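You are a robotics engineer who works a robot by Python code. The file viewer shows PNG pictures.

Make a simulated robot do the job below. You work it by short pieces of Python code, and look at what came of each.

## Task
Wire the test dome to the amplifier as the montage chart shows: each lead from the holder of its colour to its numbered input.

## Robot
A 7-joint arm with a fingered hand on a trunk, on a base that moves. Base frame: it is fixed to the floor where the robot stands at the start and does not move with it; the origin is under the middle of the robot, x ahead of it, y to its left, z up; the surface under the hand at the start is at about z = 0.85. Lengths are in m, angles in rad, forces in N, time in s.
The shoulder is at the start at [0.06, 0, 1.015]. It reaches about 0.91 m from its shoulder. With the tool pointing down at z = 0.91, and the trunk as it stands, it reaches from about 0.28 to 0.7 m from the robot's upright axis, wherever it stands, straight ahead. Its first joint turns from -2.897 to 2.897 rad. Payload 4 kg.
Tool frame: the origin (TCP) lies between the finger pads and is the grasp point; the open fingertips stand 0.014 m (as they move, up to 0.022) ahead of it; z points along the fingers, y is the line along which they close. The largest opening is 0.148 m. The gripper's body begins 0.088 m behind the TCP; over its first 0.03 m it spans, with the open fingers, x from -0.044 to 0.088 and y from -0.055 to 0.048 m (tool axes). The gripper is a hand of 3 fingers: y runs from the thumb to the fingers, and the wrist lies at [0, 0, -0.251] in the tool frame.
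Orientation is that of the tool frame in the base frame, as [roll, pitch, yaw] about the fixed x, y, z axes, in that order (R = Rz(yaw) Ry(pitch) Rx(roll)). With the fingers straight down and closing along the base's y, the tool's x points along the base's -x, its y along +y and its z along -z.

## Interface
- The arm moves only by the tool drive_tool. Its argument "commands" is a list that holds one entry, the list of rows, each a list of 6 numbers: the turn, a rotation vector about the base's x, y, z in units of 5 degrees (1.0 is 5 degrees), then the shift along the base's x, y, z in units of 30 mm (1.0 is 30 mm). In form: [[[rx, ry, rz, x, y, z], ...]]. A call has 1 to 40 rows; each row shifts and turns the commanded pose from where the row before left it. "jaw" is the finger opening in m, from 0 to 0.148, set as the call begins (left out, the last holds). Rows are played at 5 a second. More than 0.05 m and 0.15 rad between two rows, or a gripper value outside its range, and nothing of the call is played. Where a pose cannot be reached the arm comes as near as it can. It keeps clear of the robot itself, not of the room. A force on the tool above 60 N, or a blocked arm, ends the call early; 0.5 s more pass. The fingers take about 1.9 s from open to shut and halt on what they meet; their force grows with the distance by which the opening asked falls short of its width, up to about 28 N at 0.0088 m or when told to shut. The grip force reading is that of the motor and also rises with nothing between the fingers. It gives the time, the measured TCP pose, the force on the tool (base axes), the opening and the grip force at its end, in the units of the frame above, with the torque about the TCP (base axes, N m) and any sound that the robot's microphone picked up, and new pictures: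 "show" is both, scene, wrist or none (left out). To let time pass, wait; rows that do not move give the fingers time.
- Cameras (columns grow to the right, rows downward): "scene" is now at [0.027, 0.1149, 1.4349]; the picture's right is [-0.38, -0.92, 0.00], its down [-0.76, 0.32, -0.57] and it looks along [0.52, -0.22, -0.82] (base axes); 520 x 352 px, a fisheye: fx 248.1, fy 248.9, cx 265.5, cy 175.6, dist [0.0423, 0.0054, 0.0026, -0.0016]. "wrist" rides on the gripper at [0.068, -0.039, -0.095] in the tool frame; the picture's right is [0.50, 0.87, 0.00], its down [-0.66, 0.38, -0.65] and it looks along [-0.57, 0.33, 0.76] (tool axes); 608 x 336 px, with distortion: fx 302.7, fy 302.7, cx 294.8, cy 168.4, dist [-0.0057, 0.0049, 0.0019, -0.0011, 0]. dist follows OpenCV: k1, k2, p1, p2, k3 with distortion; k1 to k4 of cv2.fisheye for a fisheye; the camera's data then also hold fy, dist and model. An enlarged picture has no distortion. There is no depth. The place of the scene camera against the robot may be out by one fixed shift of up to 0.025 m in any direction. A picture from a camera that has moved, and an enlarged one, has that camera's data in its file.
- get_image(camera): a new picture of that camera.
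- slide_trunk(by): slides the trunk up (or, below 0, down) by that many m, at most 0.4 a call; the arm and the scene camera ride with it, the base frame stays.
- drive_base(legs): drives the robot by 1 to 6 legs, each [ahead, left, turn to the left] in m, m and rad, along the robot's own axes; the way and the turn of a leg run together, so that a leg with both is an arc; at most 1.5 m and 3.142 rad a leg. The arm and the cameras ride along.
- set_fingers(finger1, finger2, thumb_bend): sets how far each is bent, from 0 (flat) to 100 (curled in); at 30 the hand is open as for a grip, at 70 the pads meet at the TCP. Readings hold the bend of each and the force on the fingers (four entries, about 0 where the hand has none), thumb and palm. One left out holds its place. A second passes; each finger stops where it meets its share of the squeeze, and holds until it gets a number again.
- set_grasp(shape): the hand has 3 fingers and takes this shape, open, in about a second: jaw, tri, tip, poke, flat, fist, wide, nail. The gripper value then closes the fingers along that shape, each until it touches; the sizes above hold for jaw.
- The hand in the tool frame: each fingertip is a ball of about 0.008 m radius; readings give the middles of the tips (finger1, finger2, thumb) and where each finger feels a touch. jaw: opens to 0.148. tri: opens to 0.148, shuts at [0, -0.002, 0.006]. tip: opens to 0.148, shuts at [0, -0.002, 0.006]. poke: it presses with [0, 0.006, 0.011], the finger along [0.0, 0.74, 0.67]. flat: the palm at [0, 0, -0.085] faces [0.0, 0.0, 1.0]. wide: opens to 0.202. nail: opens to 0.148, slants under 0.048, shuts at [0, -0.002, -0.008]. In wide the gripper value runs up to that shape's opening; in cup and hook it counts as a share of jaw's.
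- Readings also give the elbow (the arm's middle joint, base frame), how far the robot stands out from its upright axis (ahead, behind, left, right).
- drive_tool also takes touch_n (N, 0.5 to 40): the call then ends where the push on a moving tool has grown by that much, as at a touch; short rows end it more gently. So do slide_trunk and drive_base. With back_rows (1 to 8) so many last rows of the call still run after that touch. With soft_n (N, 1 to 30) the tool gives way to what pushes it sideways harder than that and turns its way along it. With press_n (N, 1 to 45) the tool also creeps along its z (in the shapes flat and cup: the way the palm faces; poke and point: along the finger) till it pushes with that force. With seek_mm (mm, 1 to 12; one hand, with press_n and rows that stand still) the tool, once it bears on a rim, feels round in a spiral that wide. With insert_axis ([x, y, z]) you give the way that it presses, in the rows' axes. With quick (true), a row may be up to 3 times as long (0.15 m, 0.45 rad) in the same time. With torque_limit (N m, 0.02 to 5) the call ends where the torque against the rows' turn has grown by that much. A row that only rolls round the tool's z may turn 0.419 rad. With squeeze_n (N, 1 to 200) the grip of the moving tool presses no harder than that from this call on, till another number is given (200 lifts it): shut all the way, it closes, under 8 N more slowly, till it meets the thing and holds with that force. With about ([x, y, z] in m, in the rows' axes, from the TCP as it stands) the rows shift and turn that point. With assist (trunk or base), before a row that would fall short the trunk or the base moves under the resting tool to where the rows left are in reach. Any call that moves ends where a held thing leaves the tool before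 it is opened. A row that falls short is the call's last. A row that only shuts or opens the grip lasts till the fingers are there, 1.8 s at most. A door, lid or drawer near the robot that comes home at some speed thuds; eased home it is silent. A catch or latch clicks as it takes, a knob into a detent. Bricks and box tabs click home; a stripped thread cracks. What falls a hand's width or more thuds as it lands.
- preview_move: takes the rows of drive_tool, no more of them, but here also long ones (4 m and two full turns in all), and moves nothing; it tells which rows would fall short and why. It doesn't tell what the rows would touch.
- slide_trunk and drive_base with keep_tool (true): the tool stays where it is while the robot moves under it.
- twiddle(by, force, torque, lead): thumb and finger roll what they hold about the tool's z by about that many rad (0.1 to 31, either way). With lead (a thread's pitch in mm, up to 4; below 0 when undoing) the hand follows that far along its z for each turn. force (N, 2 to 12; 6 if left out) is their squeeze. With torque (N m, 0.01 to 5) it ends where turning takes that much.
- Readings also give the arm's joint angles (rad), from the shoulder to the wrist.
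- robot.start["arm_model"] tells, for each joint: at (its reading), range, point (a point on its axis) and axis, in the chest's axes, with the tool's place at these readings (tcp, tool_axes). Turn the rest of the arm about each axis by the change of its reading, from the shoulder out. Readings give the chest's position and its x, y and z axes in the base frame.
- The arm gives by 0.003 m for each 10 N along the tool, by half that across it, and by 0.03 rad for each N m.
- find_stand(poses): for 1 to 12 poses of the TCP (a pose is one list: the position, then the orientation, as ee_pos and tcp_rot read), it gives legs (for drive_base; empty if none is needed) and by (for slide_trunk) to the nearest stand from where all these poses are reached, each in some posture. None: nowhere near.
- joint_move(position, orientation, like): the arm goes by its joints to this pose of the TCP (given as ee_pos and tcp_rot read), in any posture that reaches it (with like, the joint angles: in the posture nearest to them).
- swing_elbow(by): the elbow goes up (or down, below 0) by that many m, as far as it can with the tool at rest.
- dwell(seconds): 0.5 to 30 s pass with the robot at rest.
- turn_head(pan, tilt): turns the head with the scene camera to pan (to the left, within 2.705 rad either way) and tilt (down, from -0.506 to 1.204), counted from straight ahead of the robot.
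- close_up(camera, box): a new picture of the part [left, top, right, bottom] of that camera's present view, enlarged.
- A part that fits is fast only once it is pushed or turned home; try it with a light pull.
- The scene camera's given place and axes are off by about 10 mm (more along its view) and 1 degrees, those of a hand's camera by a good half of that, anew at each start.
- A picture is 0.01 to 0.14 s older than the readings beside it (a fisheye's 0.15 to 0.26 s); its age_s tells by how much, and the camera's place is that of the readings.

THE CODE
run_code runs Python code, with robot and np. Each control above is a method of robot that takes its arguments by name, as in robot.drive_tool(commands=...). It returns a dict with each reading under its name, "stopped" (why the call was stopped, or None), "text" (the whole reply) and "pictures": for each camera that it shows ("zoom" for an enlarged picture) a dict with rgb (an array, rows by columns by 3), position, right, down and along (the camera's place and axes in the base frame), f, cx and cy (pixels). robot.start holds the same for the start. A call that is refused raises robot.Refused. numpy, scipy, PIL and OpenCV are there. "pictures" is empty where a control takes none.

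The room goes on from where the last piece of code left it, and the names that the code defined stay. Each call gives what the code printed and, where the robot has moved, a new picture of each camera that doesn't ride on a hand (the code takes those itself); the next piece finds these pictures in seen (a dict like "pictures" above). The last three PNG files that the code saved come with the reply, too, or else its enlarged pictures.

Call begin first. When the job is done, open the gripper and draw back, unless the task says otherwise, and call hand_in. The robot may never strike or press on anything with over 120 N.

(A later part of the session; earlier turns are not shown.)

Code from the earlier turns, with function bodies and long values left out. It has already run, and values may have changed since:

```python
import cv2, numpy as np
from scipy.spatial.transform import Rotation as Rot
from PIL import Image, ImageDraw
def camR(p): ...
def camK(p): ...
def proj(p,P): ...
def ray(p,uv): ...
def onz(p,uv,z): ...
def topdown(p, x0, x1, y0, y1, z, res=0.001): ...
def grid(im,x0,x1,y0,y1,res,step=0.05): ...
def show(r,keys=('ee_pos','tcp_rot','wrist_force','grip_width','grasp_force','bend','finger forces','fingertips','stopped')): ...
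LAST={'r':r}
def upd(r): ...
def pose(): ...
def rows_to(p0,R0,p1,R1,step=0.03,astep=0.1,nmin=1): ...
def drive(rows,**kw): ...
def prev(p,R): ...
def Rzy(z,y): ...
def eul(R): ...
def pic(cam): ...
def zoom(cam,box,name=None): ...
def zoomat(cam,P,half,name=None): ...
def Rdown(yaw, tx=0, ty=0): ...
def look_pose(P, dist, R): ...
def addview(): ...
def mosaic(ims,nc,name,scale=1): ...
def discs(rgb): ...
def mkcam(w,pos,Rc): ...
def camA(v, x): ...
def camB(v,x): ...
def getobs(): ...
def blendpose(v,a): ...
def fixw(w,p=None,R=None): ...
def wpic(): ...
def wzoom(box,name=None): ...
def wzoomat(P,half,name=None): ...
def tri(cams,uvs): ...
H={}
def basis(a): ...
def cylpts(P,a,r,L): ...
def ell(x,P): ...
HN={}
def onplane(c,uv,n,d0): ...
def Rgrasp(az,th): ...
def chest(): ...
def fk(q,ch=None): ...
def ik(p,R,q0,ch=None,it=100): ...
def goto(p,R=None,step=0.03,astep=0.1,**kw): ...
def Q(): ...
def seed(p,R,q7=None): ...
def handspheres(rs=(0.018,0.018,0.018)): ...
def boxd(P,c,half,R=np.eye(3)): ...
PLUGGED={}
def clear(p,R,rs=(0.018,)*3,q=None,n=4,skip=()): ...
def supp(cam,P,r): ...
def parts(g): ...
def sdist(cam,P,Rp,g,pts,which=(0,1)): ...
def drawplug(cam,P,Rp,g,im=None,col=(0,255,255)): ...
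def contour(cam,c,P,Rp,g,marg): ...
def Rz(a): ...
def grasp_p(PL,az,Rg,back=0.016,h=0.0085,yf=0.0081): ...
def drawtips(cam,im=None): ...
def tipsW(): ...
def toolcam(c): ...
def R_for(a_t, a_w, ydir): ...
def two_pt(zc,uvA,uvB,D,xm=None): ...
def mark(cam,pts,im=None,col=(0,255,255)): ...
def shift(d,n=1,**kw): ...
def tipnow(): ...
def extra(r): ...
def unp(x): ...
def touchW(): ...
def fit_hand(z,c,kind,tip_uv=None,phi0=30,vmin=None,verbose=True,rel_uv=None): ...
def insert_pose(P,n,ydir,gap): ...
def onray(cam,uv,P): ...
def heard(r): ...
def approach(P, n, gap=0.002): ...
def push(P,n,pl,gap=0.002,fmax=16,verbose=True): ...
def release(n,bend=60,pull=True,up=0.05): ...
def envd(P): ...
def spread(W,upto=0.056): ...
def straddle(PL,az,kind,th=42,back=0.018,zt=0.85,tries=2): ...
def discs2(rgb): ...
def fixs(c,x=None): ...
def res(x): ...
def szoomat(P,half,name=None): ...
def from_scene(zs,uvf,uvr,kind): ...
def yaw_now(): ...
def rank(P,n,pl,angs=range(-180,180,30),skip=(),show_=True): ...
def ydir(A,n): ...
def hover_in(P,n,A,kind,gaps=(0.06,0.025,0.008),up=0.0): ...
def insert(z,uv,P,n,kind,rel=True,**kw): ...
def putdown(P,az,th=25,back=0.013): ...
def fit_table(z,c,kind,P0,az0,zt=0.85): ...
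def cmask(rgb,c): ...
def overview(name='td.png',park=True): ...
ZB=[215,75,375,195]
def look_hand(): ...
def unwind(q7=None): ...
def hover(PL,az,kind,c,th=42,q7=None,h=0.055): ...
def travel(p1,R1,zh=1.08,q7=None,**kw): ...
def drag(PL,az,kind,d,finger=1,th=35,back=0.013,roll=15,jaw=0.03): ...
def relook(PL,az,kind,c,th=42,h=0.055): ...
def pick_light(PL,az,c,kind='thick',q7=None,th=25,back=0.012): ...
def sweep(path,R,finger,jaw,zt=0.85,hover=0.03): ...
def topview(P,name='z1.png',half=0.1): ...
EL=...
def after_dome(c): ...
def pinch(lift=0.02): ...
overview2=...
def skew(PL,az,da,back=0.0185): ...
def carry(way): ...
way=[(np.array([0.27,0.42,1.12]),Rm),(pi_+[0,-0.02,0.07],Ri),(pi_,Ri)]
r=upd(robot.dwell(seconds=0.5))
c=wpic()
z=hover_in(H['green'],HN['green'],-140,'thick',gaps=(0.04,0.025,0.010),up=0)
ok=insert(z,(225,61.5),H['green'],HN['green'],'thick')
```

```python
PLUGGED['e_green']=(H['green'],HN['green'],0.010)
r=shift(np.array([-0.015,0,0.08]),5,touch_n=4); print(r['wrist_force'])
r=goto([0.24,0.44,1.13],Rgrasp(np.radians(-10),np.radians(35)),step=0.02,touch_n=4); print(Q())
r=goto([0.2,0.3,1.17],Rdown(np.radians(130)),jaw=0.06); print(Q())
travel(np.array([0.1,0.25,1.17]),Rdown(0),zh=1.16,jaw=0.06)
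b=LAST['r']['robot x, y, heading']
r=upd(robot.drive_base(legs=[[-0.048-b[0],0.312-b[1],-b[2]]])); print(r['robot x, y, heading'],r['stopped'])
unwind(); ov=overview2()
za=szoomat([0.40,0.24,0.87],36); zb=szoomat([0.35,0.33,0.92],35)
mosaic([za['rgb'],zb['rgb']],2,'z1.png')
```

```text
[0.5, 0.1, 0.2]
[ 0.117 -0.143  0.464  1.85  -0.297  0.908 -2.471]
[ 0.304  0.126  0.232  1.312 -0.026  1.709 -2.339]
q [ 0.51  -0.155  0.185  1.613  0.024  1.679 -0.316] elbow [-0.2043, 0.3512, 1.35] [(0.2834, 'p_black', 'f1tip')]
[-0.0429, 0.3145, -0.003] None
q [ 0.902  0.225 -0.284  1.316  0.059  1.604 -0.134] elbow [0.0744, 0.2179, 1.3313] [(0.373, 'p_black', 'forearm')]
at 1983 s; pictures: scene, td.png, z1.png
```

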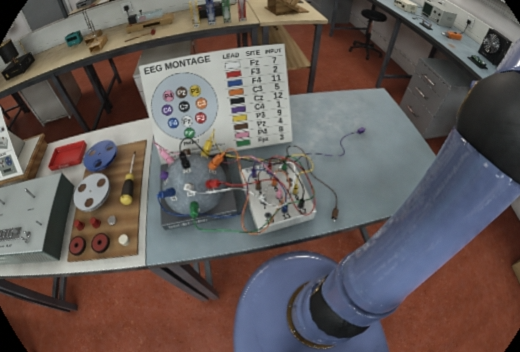

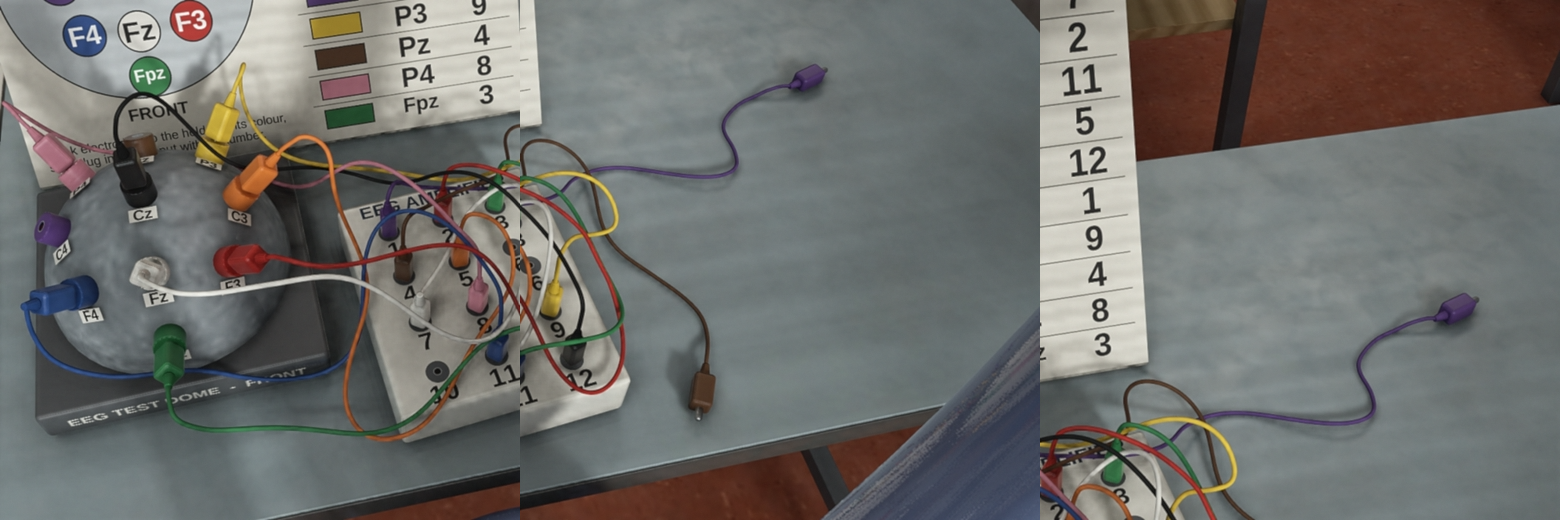

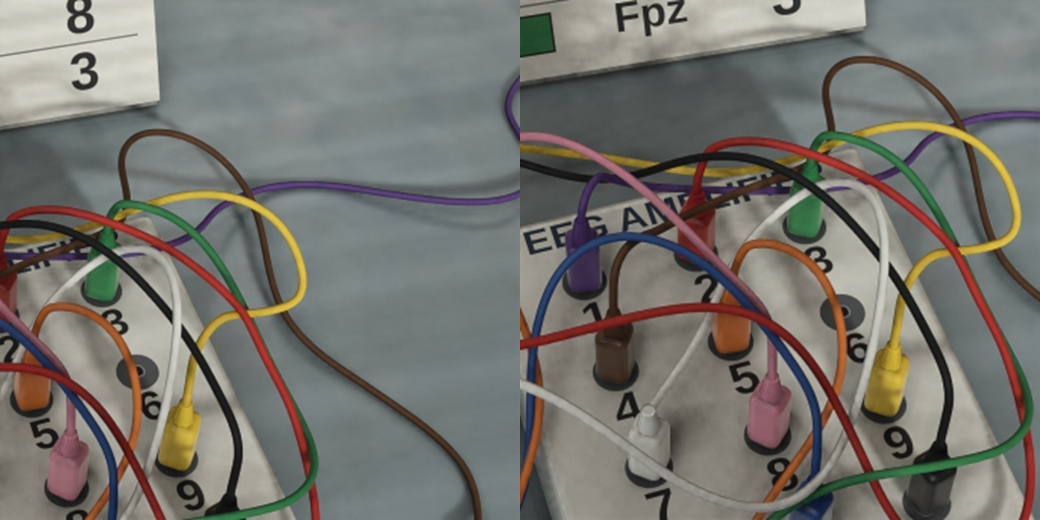

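```python
EL['brown']=from_scene(ov[1],(699-520,410),(706-520,371),'thick'); EL['purple']=from_scene(ov[2],(1472-1040,300),(1441-1040,315),'thick')
print(EL['brown'],EL['purple'])
PL,az=EL['brown']
PL,az,z=hover(PL,az,'thick','brown',th=42)
print(PL,np.degrees(az)); Image.fromarray(wpic()['rgb']).save('z2.png')
```

```text
(array([0.2298, 0.2138, 0.8575]), np.float64(2.611108543525286)) (array([ 0.5247, -0.021 ,  0.8575]), np.float64(-1.2479628721961584))
[(0.0307, 'amp', 'f1dip'), (0.0504, 'p_yellow', 'cam')]
q [0.522 0.438 0.094 1.874 0.031 1.562 0.089] elbow [0.1718, 0.2275, 1.3001] [(0.0404, 'amp', 'f1dip')]
fit brown thick [0.2314 0.2127 2.661 ] inl 143 n 193 med 1.19
[0.2314 0.2127 0.8575] 152.4653163123901
at 1990 s; pictures: scene, z1.png, z2.png
```

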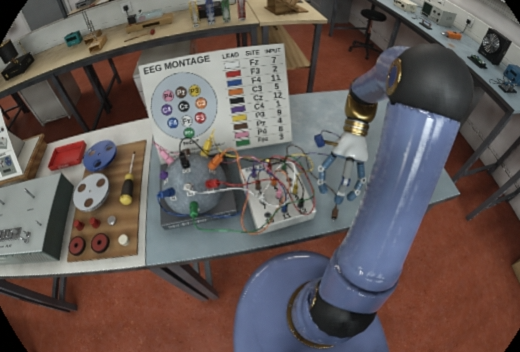

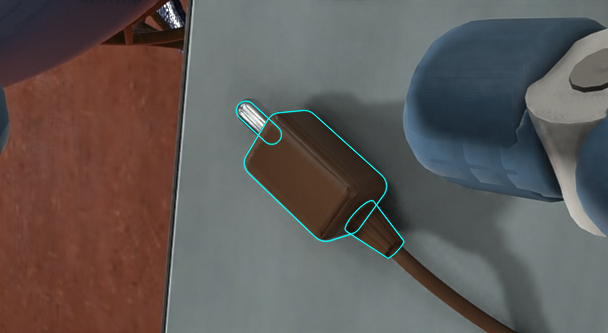

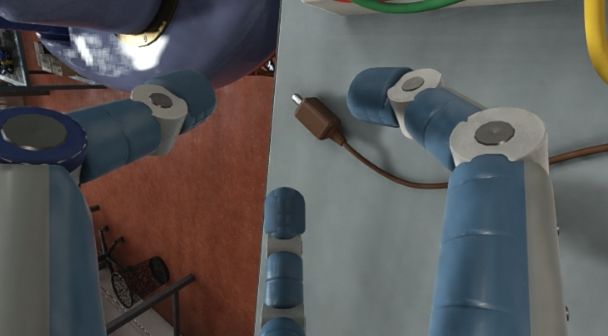

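```python
ok=straddle(PL,az,'thick',th=42,back=0.0185,tries=2)
if ok:
    ok=pinch()
    if ok:
        p,R=pose(); r=goto(p+[0.02,-0.05,0.07],R,step=0.015,touch_n=3.5); print(r['wrist_force'],r['finger forces'],Q())
print(ok)
```

```text
STOPPED stopped in row 11: the force on the tool changed by as much as was asked; the commanded pose now lies on the row's line, as far along as the tool got
[0.2578 0.2195 0.8582 0.2404 0.1853 0.8591] [0.6, 0.3, 0.0, 0.0, 0.1, 0.0] [[0.2534, 0.2179, 0.8501], [0.2387, 0.1905, 0.8492], None]
STOPPED stopped in row 3: the force on the tool changed by as much as was asked; the commanded pose now lies on the row's line, as far along as the tool got
[0.2572 0.2182 0.8592 0.2408 0.188  0.8583] [0.7, 0.5, 0.0, 0.1, 0.1, 0.1] [[0.2511, 0.2168, 0.85], [0.2392, 0.1924, 0.8496], None]
pinch [2.1, 2.2] [[0.2501, 0.2129, 0.8595], [0.2429, 0.1997, 0.8591], None]
lift [2.0, 2.1] [[0.0095, 0.0078, 0.0072], [-0.0055, 0.0071, 0.0074], None]
closed [11.9, 11.7, 0.1, 0.0, 3.2, 0.0] [[0.0137, 0.0074, 0.0062], [-0.0108, 0.0054, 0.0065], [0.0004, -0.0057, 0.0049]] [[0.0093, 0.0069, 0.0067], [-0.0059, 0.0049, 0.0066], [-0.0004, -0.0008, 0.0085]]
[0.0, -0.5, 0.2] [12.4, 12.3, 0.0, 0.0, 2.2, 0.0] [ 0.567  0.438  0.051  1.738 -0.045  1.696 -0.019]
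True
at 2008 s; pictures: scene, z2.png
```

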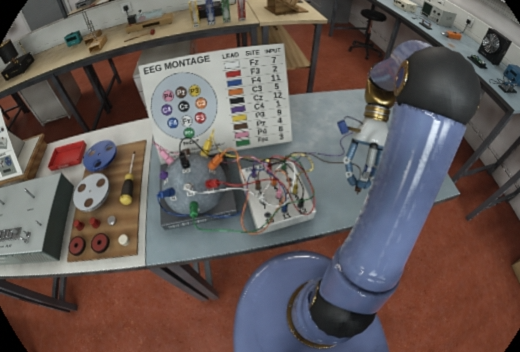

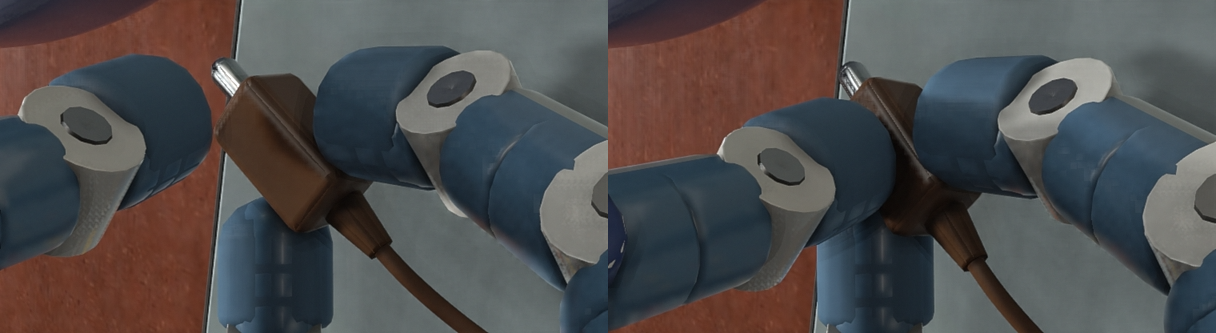

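```python
ok=carry((([0.34,0.10,0.98],-28),([0.45,0.12,1.02],-28),([0.47,0.22,1.09],-30)))
z=look_hand()
zs=szoomat([0.42,0.28,0.96],55,'z2.png')
```

```text
[0.34 0.1  0.98] [-0.7, 0.0, -0.2] [] -0.1
[0.45 0.12 1.02] [-0.2, 0.2, -0.2] [] 0.1
[0.47 0.22 1.09] [0.9, -0.2, -0.5] [] 0.4
hold [13.0, 12.9, 0.0, 0.1, 2.1, 0.0] [-0.12, -0.03, -0.16]
at 2025 s; pictures: scene, z1.png, z2.png
```

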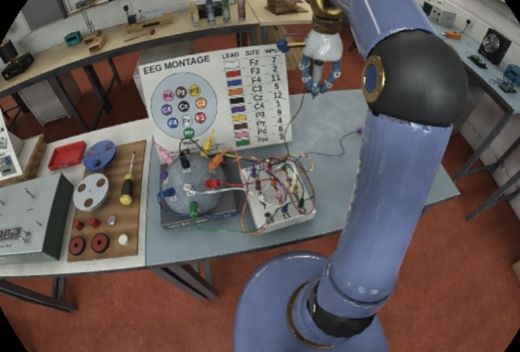

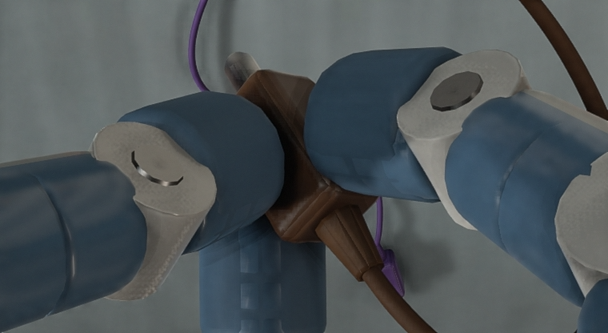

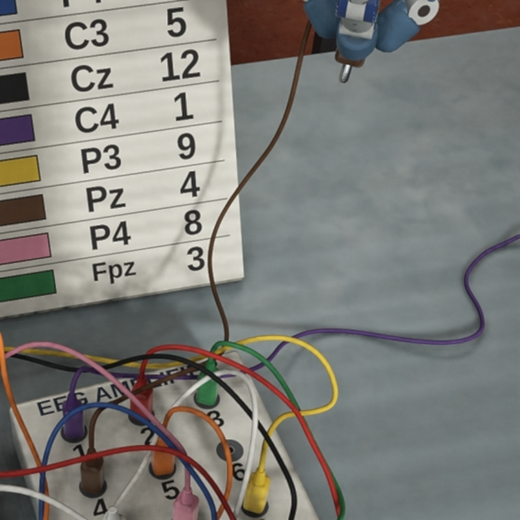

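```python
tip_t,a_t,im,PH=fit_hand(z,'brown','thick',tip_uv=(238,65),rel_uv=(372,270),phi0=30)
Image.fromarray(im).save('z1.png')
rank(H['brown'],HN['brown'],0.010,angs=range(-90,91,15),skip=('h_brown',))
```

```text
in hand: back 0.0214 side -0.0005 off 0.0032 phi 35.5 yaw 2.8 roll 5.4 n 118 med 0.92 extra [-3.2  1.9  1.4 -0.9  2.5 -2.9 -0.8] tip [ 0.0022 -0.0093  0.0338] a [ 0.0494 -0.5796  0.8134]
-90 ik 0.192 q [-0.7  1.1 -0.1  0.4 -0.2  1.9  1.9] [(-0.0013, 'e_pink', 'thm'), (-0.0001, 'chart', 'cam'), (0.0139, 'h_pink', 'thdip')]
-75 ik 0.160 q [-0.7  1.1 -0.1  0.4 -0.2  1.9  1.6] [(0.0035, 'e_pink', 'thm'), (0.0155, 'h_pink', 'thdip'), (0.0213, 'dome', 'thtip')]
-60 ik 0.099 q [-0.7  1.2 -0.1  0.2 -0.3  2.   1.4] [(0.0142, 'e_pink', 'thdip'), (0.02, 'h_pink', 'thdip'), (0.0213, 'dome', 'thtip')]
-45 ik 0.000 q [-0.7  0.9 -0.   0.8 -0.3  1.9  1.3] [(0.0213, 'dome', 'thtip'), (0.0231, 'e_pink', 'thdip'), (0.0263, 'h_pink', 'thdip')]
-30 ik 0.000 q [-0.7  0.7 -0.   1.1 -0.3  1.7  1.1] [(0.0213, 'dome', 'thtip'), (0.0227, 'e_black', 'thdip'), (0.0258, 'h_black', 'thdip')]
-15 ik 0.000 q [-0.6  0.6 -0.   1.2 -0.2  1.5  0.9] [(0.0124, 'e_black', 'thm'), (0.0208, 'h_black', 'thdip'), (0.0213, 'dome', 'thtip')]
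0 ik 0.000 q [-0.6  0.5  0.   1.4 -0.1  1.3  0.6] [(0.005, 'e_black', 'thpip'), (0.0185, 'h_black', 'thdip'), (0.0213, 'dome', 'thtip')]
15 ik 0.000 q [-0.5  0.4  0.   1.5  0.1  1.2  0.2] [(0.0075, 'e_black', 'thpip'), (0.0195, 'h_black', 'thdip'), (0.0213, 'dome', 'thtip')]
30 ik 0.000 q [-0.4  0.4 -0.   1.5  0.2  1.2 -0.1] [(0.0178, 'e_black', 'thm'), (0.0213, 'dome', 'thtip'), (0.0235, 'h_black', 'thdip')]
45 ik 0.000 q [-0.3  0.4  0.   1.5  0.4  1.2 -0.5] [(0.0213, 'dome', 'thtip'), (0.0264, 'e_yellow', 'thdip'), (0.0277, 'e_black', 'thdip')]
60 ik 0.000 q [-0.3  0.5  0.   1.5  0.5  1.3 -0.8] [(0.0172, 'e_yellow', 'thdip'), (0.0213, 'dome', 'thtip'), (0.0222, 'h_yellow', 'thdip')]
75 ik 0.000 q [-0.2  0.6  0.   1.4  0.6  1.4 -1.1] [(0.0084, 'e_yellow', 'thm'), (0.017, 'h_yellow', 'thdip'), (0.0213, 'dome', 'thtip')]
90 ik 0.000 q [-0.2  0.7 -0.   1.3  0.7  1.6 -1.3] [(-0.0003, 'e_yellow', 'thm'), (0.0143, 'h_yellow', 'thdip'), (0.0213, 'dome', 'thtip')]
at 2025 s; pictures: z1.png
```

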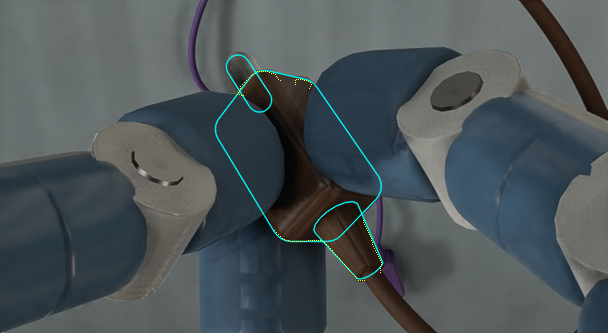

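```python
A=-35; n=HN['brown']
pi_,Ri=insert_pose(H['brown'],n,ydir(A,n),0.05); print(pi_,Ri[:,2],clear(pi_,Ri,q=seed(pi_,Ri)[0],n=3))
ok=carry((([0.47,0.33,1.10],-33),([0.48,0.45,1.09],-35)))
print(clear(*pose(),q=Q(),n=2))
if ok:
    r=goto(pi_+[0,-0.03,0.025],Ri,step=0.012,touch_n=3.5); print(r['wrist_force'],clear(*pose(),q=Q(),n=3))
r=upd(robot.dwell(seconds=0.5)); print(r['mean force'],r['finger forces'])
c=wpic(); Image.fromarray(mark(c,[H['brown']])).save('z1.png'); zs=szoomat([0.42,0.43,0.97],55,'z2.png')
```

```text
[0.4872 0.5672 1.0414] [-0.0927 -0.3991 -0.9122] [(0.0587, 'h_brown', 'thtip'), (0.0622, 'e_black', 'thdip'), (0.0624, 'e_pink', 'thd')]
[0.47 0.33 1.1 ] [0.3, 1.3, 0.0] [] 0.7
[0.48 0.45 1.09] [0.5, 0.8, 0.2] [] 1.0
[(0.1048, 'e_yellow', 'thtip'), (0.1086, 'chart', 'f1pip')]
[-0.3, -0.5, 0.2] [(0.0718, 'e_black', 'thdip'), (0.0809, 'chart', 'f1pip'), (0.0822, 'h_brown', 'thtip')]
[-0.12, -0.43, -0.36] [12.6, 12.6, 0.0, 0.0, 1.8, 0.0]
at 2040 s; pictures: scene, z1.png, z2.png
```

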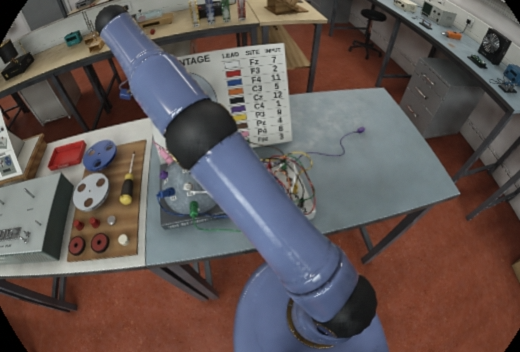

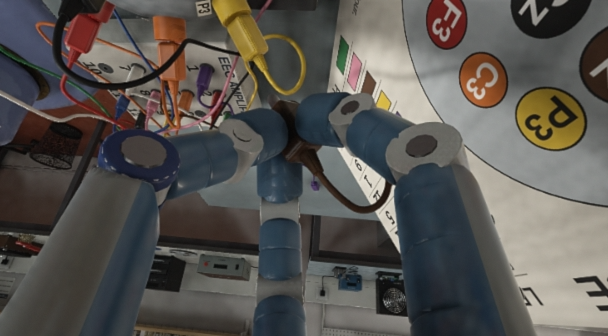

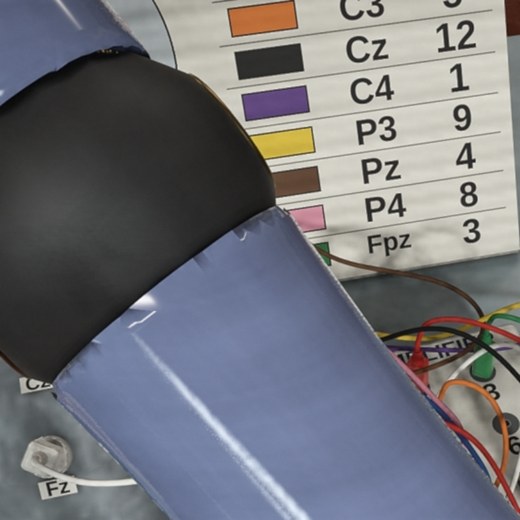

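```python
r=goto(pi_,Ri,step=0.012,touch_n=3.5); print(r['wrist_force'])
z=hover_in(H['brown'],HN['brown'],-35,'thick',gaps=(0.04,0.025,0.010),up=0)
Image.fromarray(wpic()['rgb']).save('z2.png')
```

```text
[-0.4, -0.8, 0.2]
q [-0.782  0.803 -0.318  0.85  -0.075  1.808  1.021] F [-0.13, -0.14, -0.17] [12.9, 13.1, 0.0, 0.0, 2.1, 0.1]
pred [[227.838   48.6449]]
at 2046 s; pictures: scene, z1.png, z2.png
```

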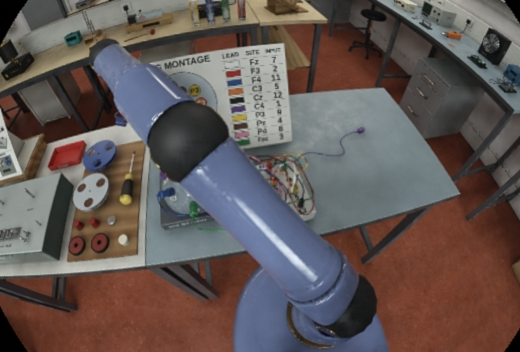

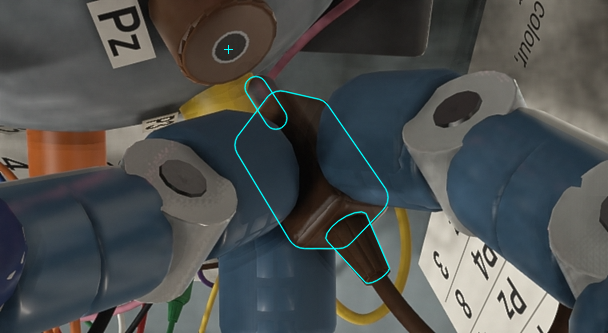

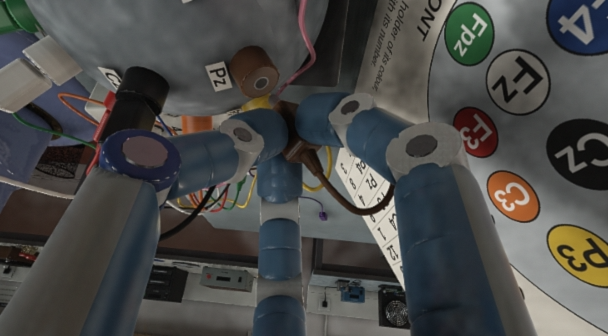

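```python
ok=insert(z,(229,48),H['brown'],HN['brown'],'thick')
print(ok)
```

```text
corr [ 0.0002  0.0001 -0.0001]
-0.5/-1.8:0.2,0.5 1.0/-0.4:-0.4,0.2 2.5/1.4:-0.2,0.8 4.0/3.3:1.0,0.8 5.5/3.1:2.3,0.8 7.0/5.4:3.6,0.7 8.5/5.8:3.7,0.7 10.0/7.2:6.0,1.1 11.5/8.0:7.6,1.3 13.0/9.3:5.6,0.8 14.5/12.0:5.6,1.5 ['heard: snap']
F [1.97 0.04 5.48] fingers [13.3, 13.4, 0.0, 0.0, 2.2, 0.0]
pull [4.0, 1.0, -2.0]
after [0.7, -1.1, -0.5] [0.0, 0.0, 0.1, 0.1, 0.0, 0.0] []
True
at 2063 s; pictures: scene, z1.png
```

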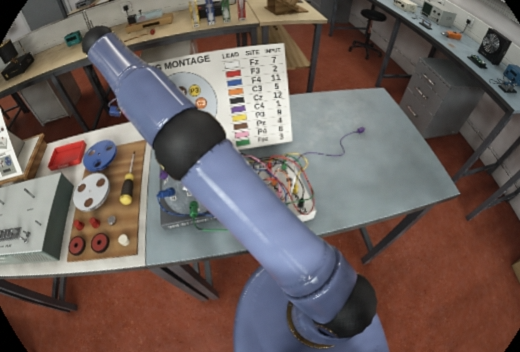

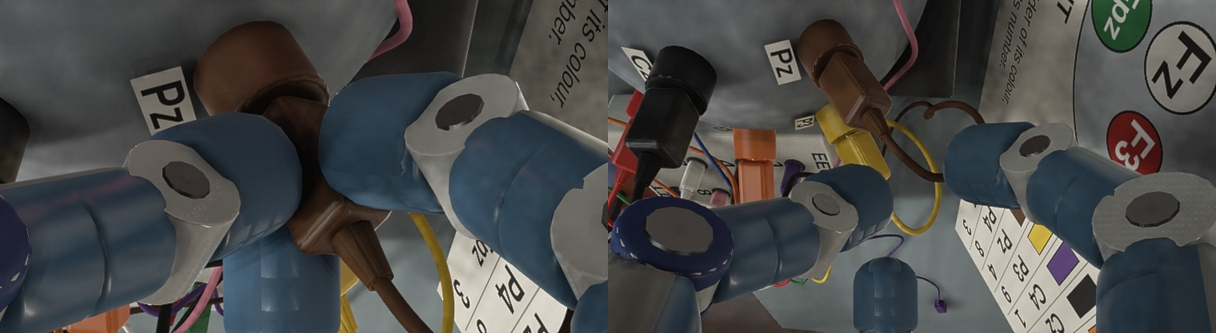

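```python
PLUGGED['e_brown']=(H['brown'],HN['brown'],0.010)
r=shift(np.array([-0.04,-0.01,0.06]),5,touch_n=4); print(r['wrist_force'])
ov=overview2()
za=szoomat([0.41,0.33,0.91],22); zb=szoomat([0.42,0.5,0.95],48)
mosaic([za['rgb'],zb['rgb']],2,'z1.png')
```

```text
[0.9, 0.2, 0.3]
q [-1.115 -0.552 -1.677  1.304 -0.553  1.737  0.354] elbow [-0.0288, 0.1345, 1.298] [(0.3882, 'amp', 'thdip')]
at 2075 s; pictures: scene, td.png, z1.png
```

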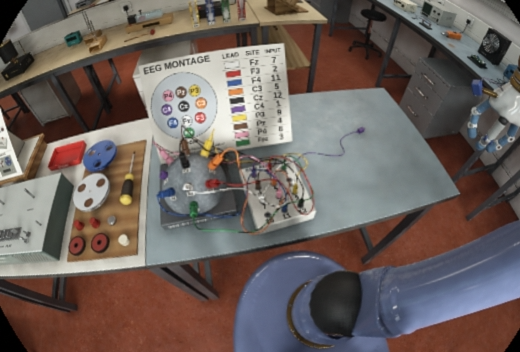

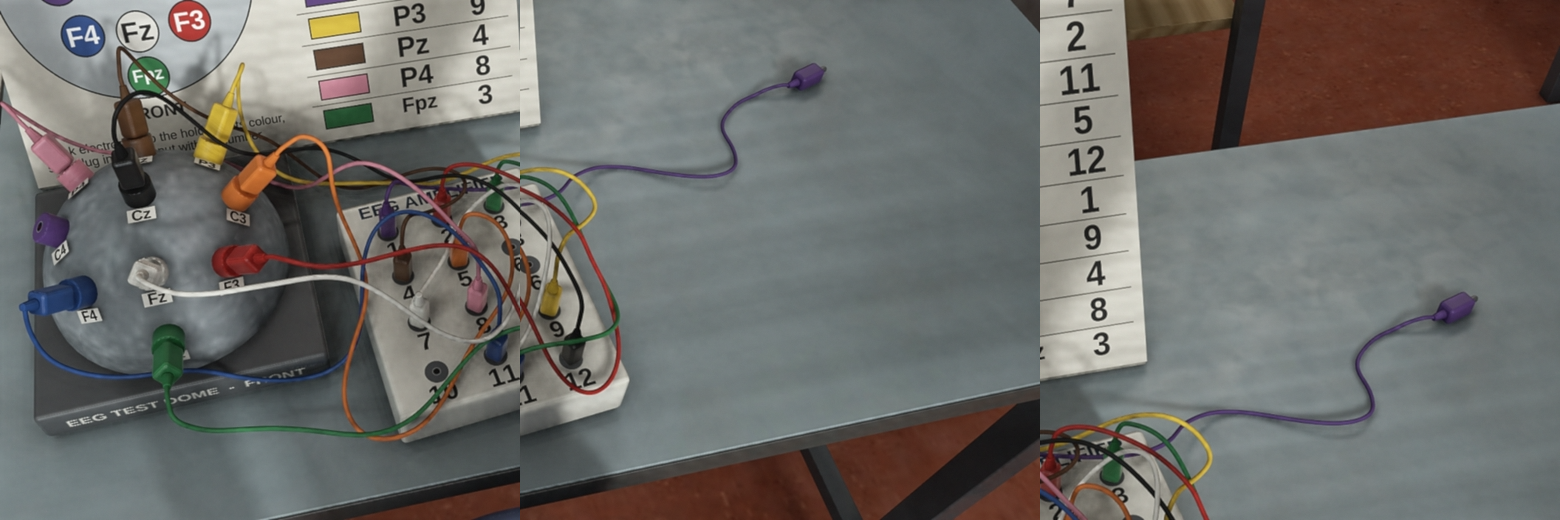

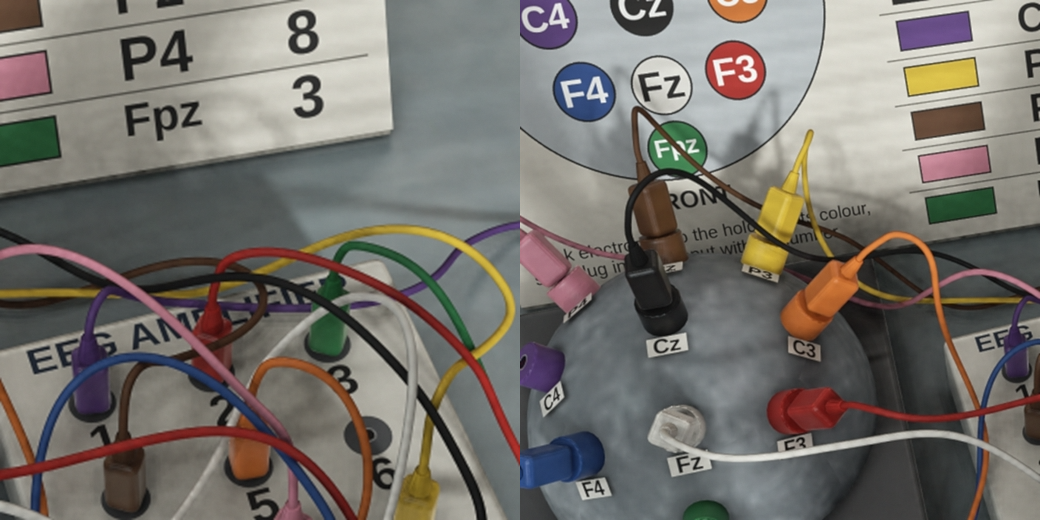

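```python
travel(np.array([0.33,0.15,1.17]),Rdown(np.radians(-30)),zh=1.16,jaw=0.06); unwind()
R=Rot.from_rotvec([0.6,0,0]).as_matrix()@Rdown(np.radians(-30)); p=look_pose([0.40,0.33,0.91],0.25,R); print(p,clear(p,R,rs=(0.082,)*3,q=seed(p,R)[0],n=3))
```

```text
q [-1.279 -0.316 -1.382  1.457 -0.314  1.733  0.367] elbow [0.0242, 0.2084, 1.333] [(0.2713, 'p_yellow', 'thtip')]
unwound [ 0.115 -0.007 -0.36   1.464  0.     1.677  0.042] None
[0.3997 0.3468 1.0358] [(0.059, 'p_green', 'f2tip'), (0.0818, 'amp', 'f2tip'), (0.0831, 'p_red', 'f2tip')]
at 2081 s; pictures: scene
```

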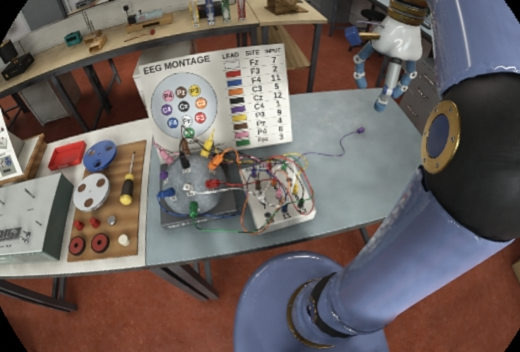

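```python
p=look_pose([0.40,0.33,0.91],0.30,R)
goto(p+[0,0,0.03],R,jaw=0.148); goto(p,R,step=0.01,touch_n=4); upd(robot.dwell(seconds=0.5))
z=wzoomat([0.395,0.33,0.92],75,'z1.png'); Image.fromarray(wpic()['rgb']).save('z2.png')
im=Image.open('z1.png'); im.resize((im.width*2,im.height*2),Image.LANCZOS).save('z1.png')
```

```text
at 2085 s; pictures: scene, z2.png, z1.png
```

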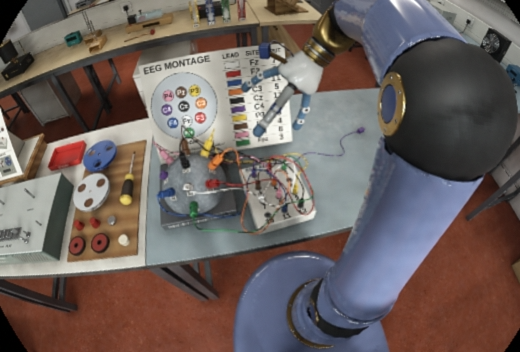

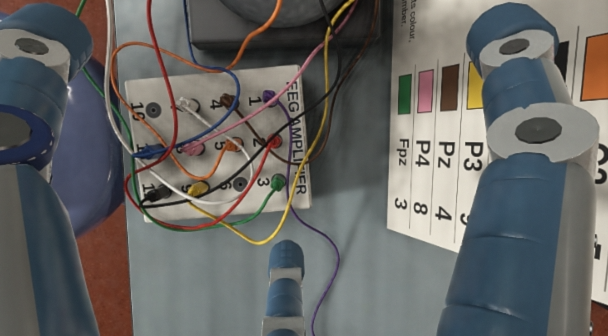

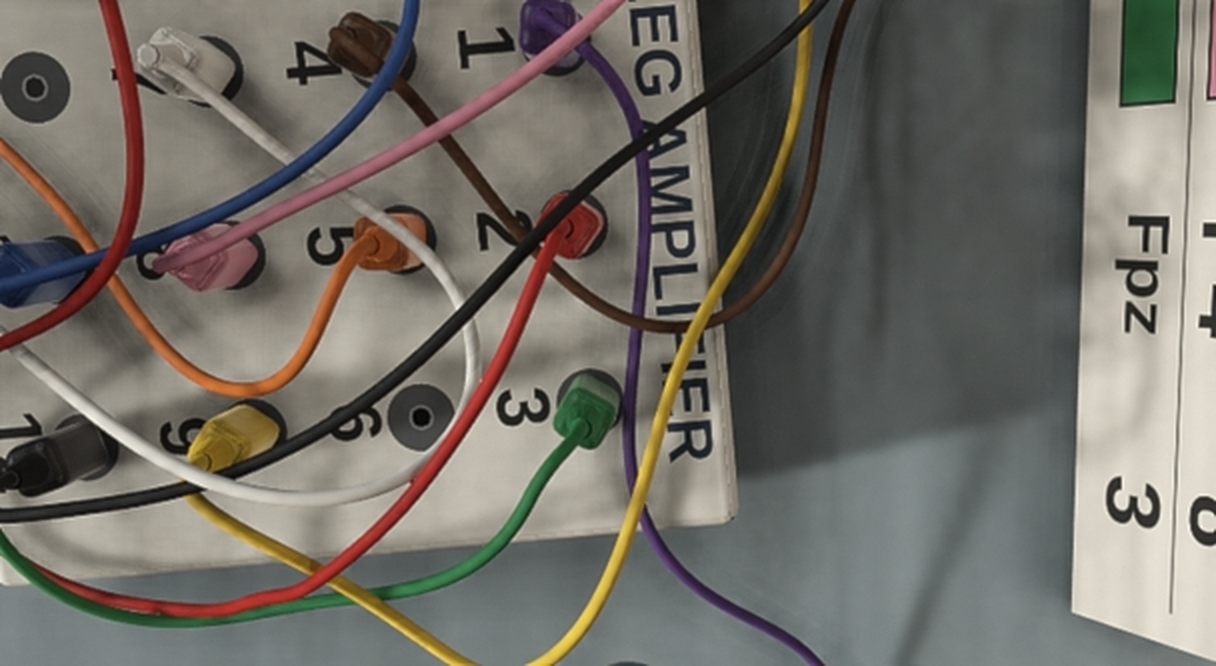

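```python
goto(p+[-0.02,-0.05,0.07],R,step=0.015)
PL,az=EL['purple']
PL,az,z=hover(PL,az,'thick','purple',th=42,q7=-2.0)
print(PL,np.degrees(az))
```

```text
[(0.1007, 'chart', 'forearm'), (0.1423, 'amp', 'forearm')]
q [ 0.061  0.492 -0.332  1.81  -0.852  0.552 -1.545] elbow [0.2024, 0.2877, 1.2916] [(0.1323, 'chart', 'wrist')]
fit purple thick [ 0.5236 -0.0165 -1.2576] inl 195 n 198 med 0.75
[ 0.5236 -0.0165  0.8575] -72.05494572897382
at 2098 s; pictures: scene, z1.png
```

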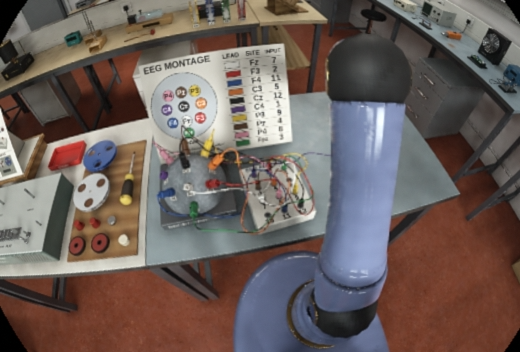

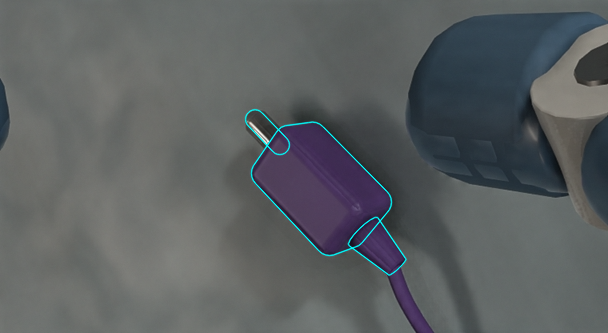

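```python
ok=straddle(PL,az,'thick',th=42,back=0.0185,tries=2)
if ok:
    ok=pinch()
    if ok:
        p,R=pose(); r=goto(p+[-0.01,0.04,0.07],R,step=0.015,touch_n=3.5); print(r['wrist_force'],r['finger forces'],Q())
print(ok)
```

```text
[ 0.4985 -0.0026  0.8584  0.5366  0.0081  0.8594] [0.7, 1.1, 0.1, 0.0, 0.0, 0.0] [[0.5027, -0.0047, 0.8501], [0.5328, 0.0044, 0.8497], None]
STOPPED stopped in row 3: the force on the tool changed by as much as was asked; the commanded pose now lies on the row's line, as far along as the tool got
[ 0.5    -0.0029  0.861   0.5336  0.0074  0.8592] [0.0, 0.4, 0.0, 0.0, 0.0, 0.0] None
pinch [2.5, 2.5] [[0.5123, -0.0036, 0.8607], [0.5249, 0.0011, 0.8605], None]
lift [2.5, 2.5] [[0.0072, 0.0069, 0.008], [-0.0081, 0.0065, 0.0075], None]
closed [12.9, 13.0, 0.0, 0.0, 3.4, 0.0] [[0.0137, 0.0056, 0.0068], [-0.0123, 0.0061, 0.0066], [-0.0006, -0.006, 0.0052]] [[0.0077, 0.0055, 0.0063], [-0.0068, 0.0052, 0.0066], [0.0003, -0.0026, 0.008]]
[-0.2, 0.7, 0.5] [13.7, 13.6, 0.0, 0.0, 3.1, 0.0] [ 0.016  0.431 -0.291  1.775 -0.813  0.688 -1.569]
True
at 2116 s; pictures: scene, z2.png
```

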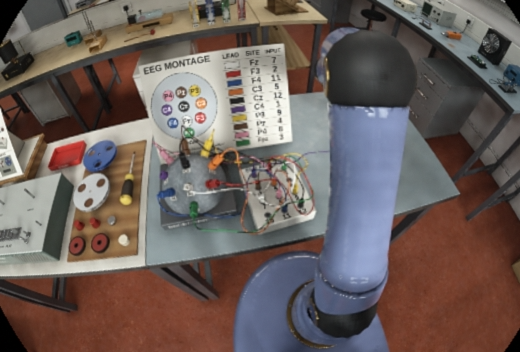

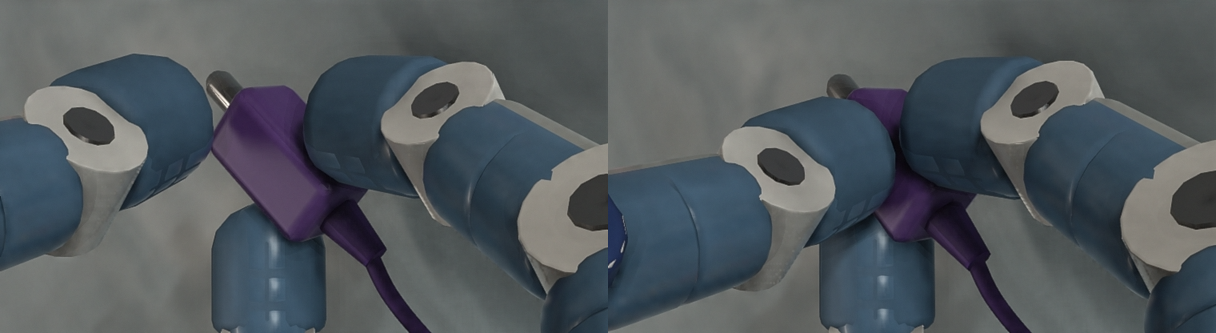

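```python
ok=carry((([0.50,0.10,1.02],90),([0.48,0.20,1.10],60)))
z=look_hand()
zs=szoomat([0.42,0.30,0.98],60,'z2.png')
```

```text
[0.5  0.1  1.02] [0.4, 0.3, 0.2] [] -2.0
[0.48 0.2  1.1 ] [-0.4, -0.2, -1.0] [] -1.3
hold [13.7, 13.7, 0.0, 0.0, 2.4, 0.1] [0.09, -0.11, -0.09]
at 2127 s; pictures: scene, z1.png, z2.png
```

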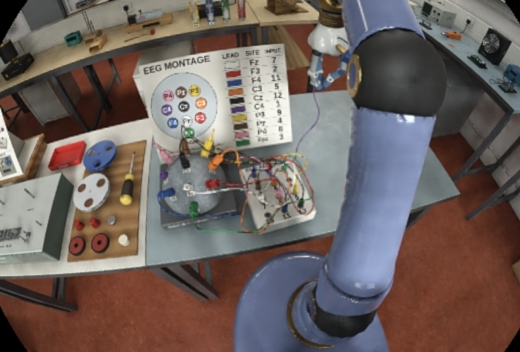

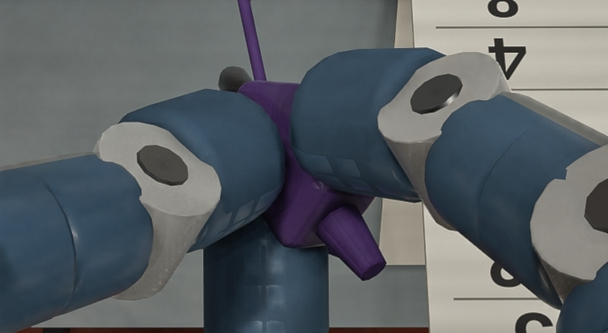

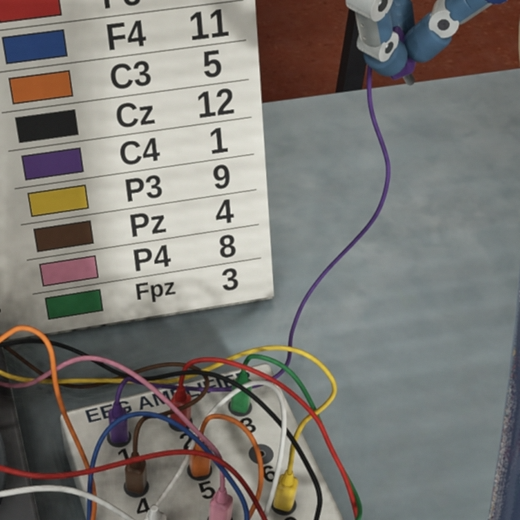

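```python
tip_t,a_t,im,PH=fit_hand(z,'purple','thick',tip_uv=(233,79),rel_uv=(373,269),phi0=30)
Image.fromarray(im).save('z1.png')
ok=carry((([0.46,0.22,1.12],20),))
r=upd(robot.drive_base(legs=[[0,0.13,0]],touch_n=4)); print(r['robot x, y, heading'],r['stopped'],r['ee_pos'],r['wrist_force'])
rank(H['purple'],HN['purple'],0.010,angs=range(-30,151,15),skip=('h_purple',))
zs=szoomat([0.42,0.36,0.98],65,'z2.png'); zz=wzoom(ZB,'z3.png')
```

```text
in hand: back 0.0205 side -0.0003 off 0.0033 phi 34.9 yaw -1.2 roll 2.2 n 119 med 0.95 extra [-1.8 -0.8  0.6 -0.9 -0.9 -1.3 -0.8] tip [-0.0004 -0.009   0.0336] a [-0.0217 -0.5726  0.8195]
[0.46 0.22 1.12] [-0.2, 0.3, 0.0] [] -0.6
[-0.043, 0.4395, -0.001] None [0.4615, 0.35, 1.1192] [-0.7, 0.3, 0.0]
-30 ik 0.000 q [-1.   0.5 -0.   1.9 -1.   1.5  1.8] [(0.0214, 'dome', 'thtip'), (0.0218, 'e_blue', 'thdip'), (0.0253, 'h_blue', 'thdip')]
-15 ik 0.000 q [-1.   0.4 -0.   2.  -1.   1.4  1.6] [(0.0121, 'e_blue', 'thm'), (0.02, 'h_blue', 'thdip'), (0.0214, 'dome', 'thtip')]
0 ik 0.000 q [-1.   0.3  0.   2.  -1.   1.2  1.3] [(0.0035, 'e_blue', 'thm'), (0.0169, 'h_blue', 'thdip'), (0.0213, 'dome', 'thtip')]
15 ik 0.000 q [-0.9  0.2 -0.   2.1 -0.9  1.1  1. ] [(0.0037, 'e_blue', 'thm'), (0.017, 'h_blue', 'thdip'), (0.0213, 'dome', 'thtip')]
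30 ik 0.000 q [-0.9  0.1 -0.   2.1 -0.8  1.   0.6] [(0.0125, 'e_blue', 'thm'), (0.0201, 'h_blue', 'thdip'), (0.0213, 'dome', 'thtip')]
45 ik 0.000 q [-0.8  0.1  0.   2.  -0.6  0.9  0.1] [(0.0213, 'dome', 'thtip'), (0.0221, 'e_blue', 'thdip'), (0.0255, 'h_blue', 'thdip')]
60 ik 0.000 q [-0.7  0.1 -0.   2.  -0.4  1.  -0.3] [(0.0213, 'dome', 'thtip'), (0.0308, 'e_blue', 'thdip'), (0.0322, 'h_blue', 'thdip')]
75 ik 0.000 q [-0.6  0.2 -0.   1.9 -0.2  1.1 -0.7] [(0.0213, 'dome', 'thtip'), (0.0215, 'e_black', 'thpip'), (0.03, 'e_pink', 'f2dip')]
90 ik 0.000 q [-0.5  0.3 -0.   1.7 -0.1  1.2 -1. ] [(0.0158, 'e_black', 'thpip'), (0.0213, 'dome', 'thtip'), (0.0287, 'e_pink', 'f2dip')]
105 ik 0.000 q [-0.5  0.4  0.   1.6 -0.1  1.4 -1.3] [(0.0198, 'e_black', 'thpip'), (0.0213, 'dome', 'thtip'), (0.0297, 'e_pink', 'f2dip')]
120 ik 0.000 q [-0.5  0.5  0.   1.4 -0.   1.6 -1.5] [(0.0213, 'dome', 'thtip'), (0.0278, 'e_pink', 'thdip'), (0.0296, 'h_pink', 'thdip')]
135 ik 0.000 q [-0.5  0.6 -0.   1.3 -0.   1.8 -1.7] [(0.019, 'e_pink', 'thdip'), (0.0213, 'dome', 'thtip'), (0.023, 'h_pink', 'thdip')]
150 ik 0.000 q [-0.5  0.7 -0.   1.1 -0.1  1.9 -1.9] [(0.009, 'e_pink', 'thm'), (0.0179, 'h_pink', 'thdip'), (0.0213, 'dome', 'thtip')]
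at 2132 s; pictures: scene, z1.png, z2.png, z3.png
```

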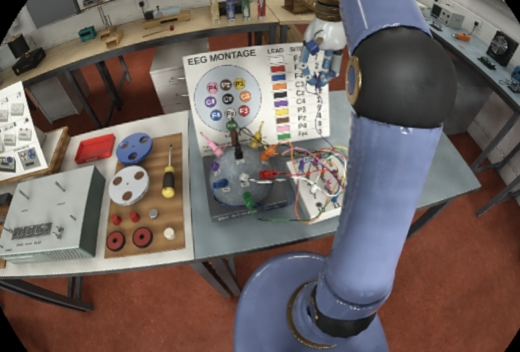

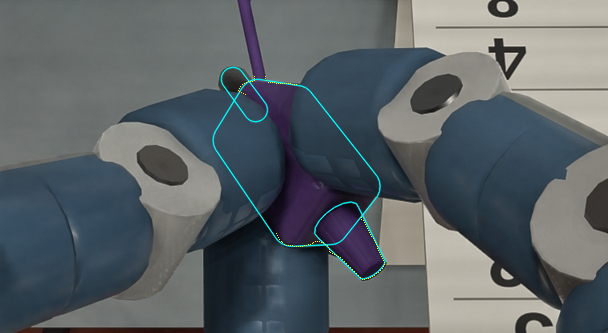

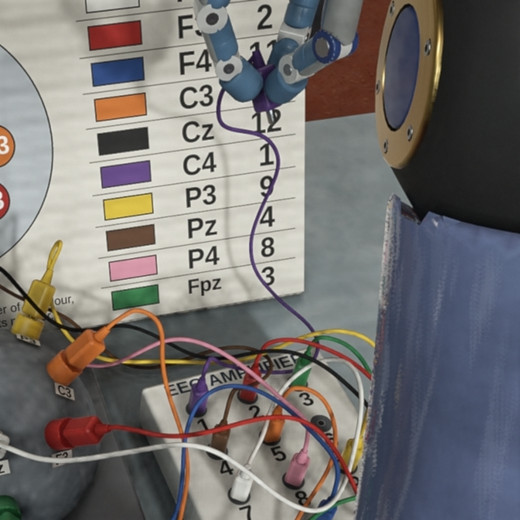

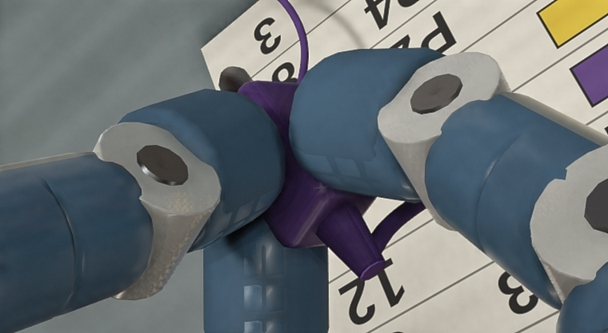

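```python
pts=onz(ov[2],[(u-1040,v) for u,v in [(1190,430),(1215,412),(1270,414),(1340,422),(1372,410),(1358,372),(1375,340),(1410,322),(1436,317)]],0.853)
print(np.round(pts[[0,-1]],3),np.linalg.norm(np.diff(pts,axis=0),axis=1).sum())
ok=carry((([0.45,0.45,1.13],50),([0.43,0.54,1.125],55)))
r=upd(robot.dwell(seconds=1)); print(r['mean force'],r['finger forces'],r['elbow'],Q())
zs=szoomat([0.42,0.45,1.0],70,'z2.png'); Image.fromarray(wpic()['rgb']).save('z1.png')
```

```text
[[0.447 0.234 0.853]
 [0.517 0.012 0.853]] 0.27894514453960506
[0.45 0.45 1.13] [0.5, -0.8, 0.0] [] -0.9
[0.43 0.54 1.12] [-0.4, 0.0, 0.1] [] -0.7
[0.18, -0.17, -0.01] [13.7, 13.6, 0.1, 0.0, 2.1, 0.1] [0.1165, 0.4599, 1.3351] [-0.183  0.194  0.068  1.367 -0.019  1.581 -0.705]
at 2142 s; pictures: scene, z2.png, z1.png
```

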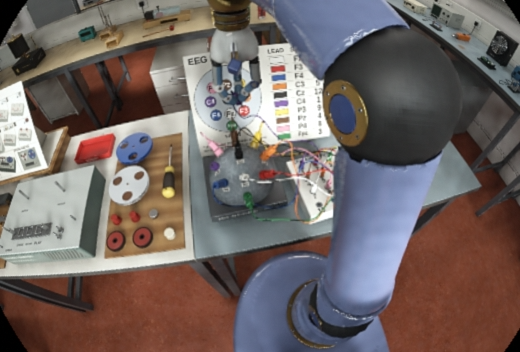

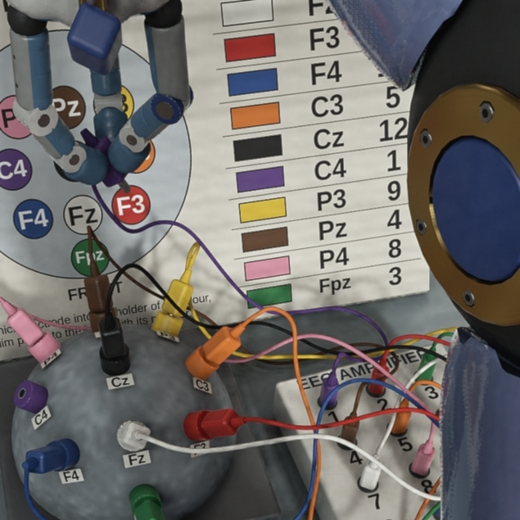

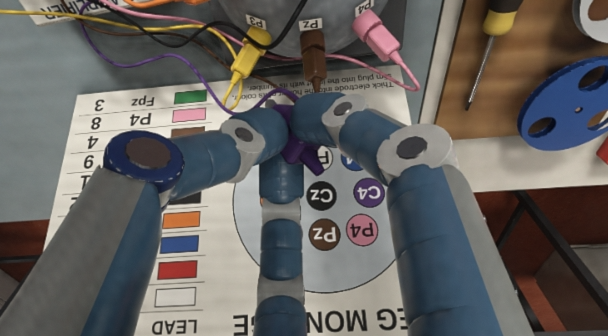

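```python
A=58; n=HN['purple']
pi_,Ri=insert_pose(H['purple'],n,ydir(A,n),0.05); print(pi_,Ri[:,2])
r=goto([0.40,0.63,1.10],Ri,step=0.012,touch_n=3); print(r['wrist_force'],heard(r),clear(*pose(),q=Q(),n=2))
if not r['stopped']:
    r=goto(pi_,Ri,step=0.01,touch_n=3); print(r['wrist_force'],heard(r),clear(*pose(),q=Q(),n=2))
r=upd(robot.dwell(seconds=1)); print(r['mean force'],r['finger forces'],r['elbow'],Q())
zs=szoomat([0.42,0.5,0.98],70,'z2.png'); Image.fromarray(mark(wpic(),[H['purple']])).save('z1.png')
```

```text
[0.3808 0.6715 1.0274] [ 0.3072 -0.1668 -0.9369]
[0.5, -0.1, 0.4] [] [(0.0866, 'e_black', 'thtip'), (0.1096, 'h_black', 'thtip')]
[-0.6, 0.3, -1.0] [] [(0.0604, 'h_purple', 'thtip'), (0.0655, 'e_blue', 'thd')]
[-0.06, -0.02, -0.14] [13.7, 13.8, 0.0, 0.0, 1.8, 0.0] [0.0804, 0.4892, 1.3411] [-0.504  0.133  0.279  1.791 -0.412  1.15  -0.202]
at 2152 s; pictures: scene, z2.png, z1.png
```

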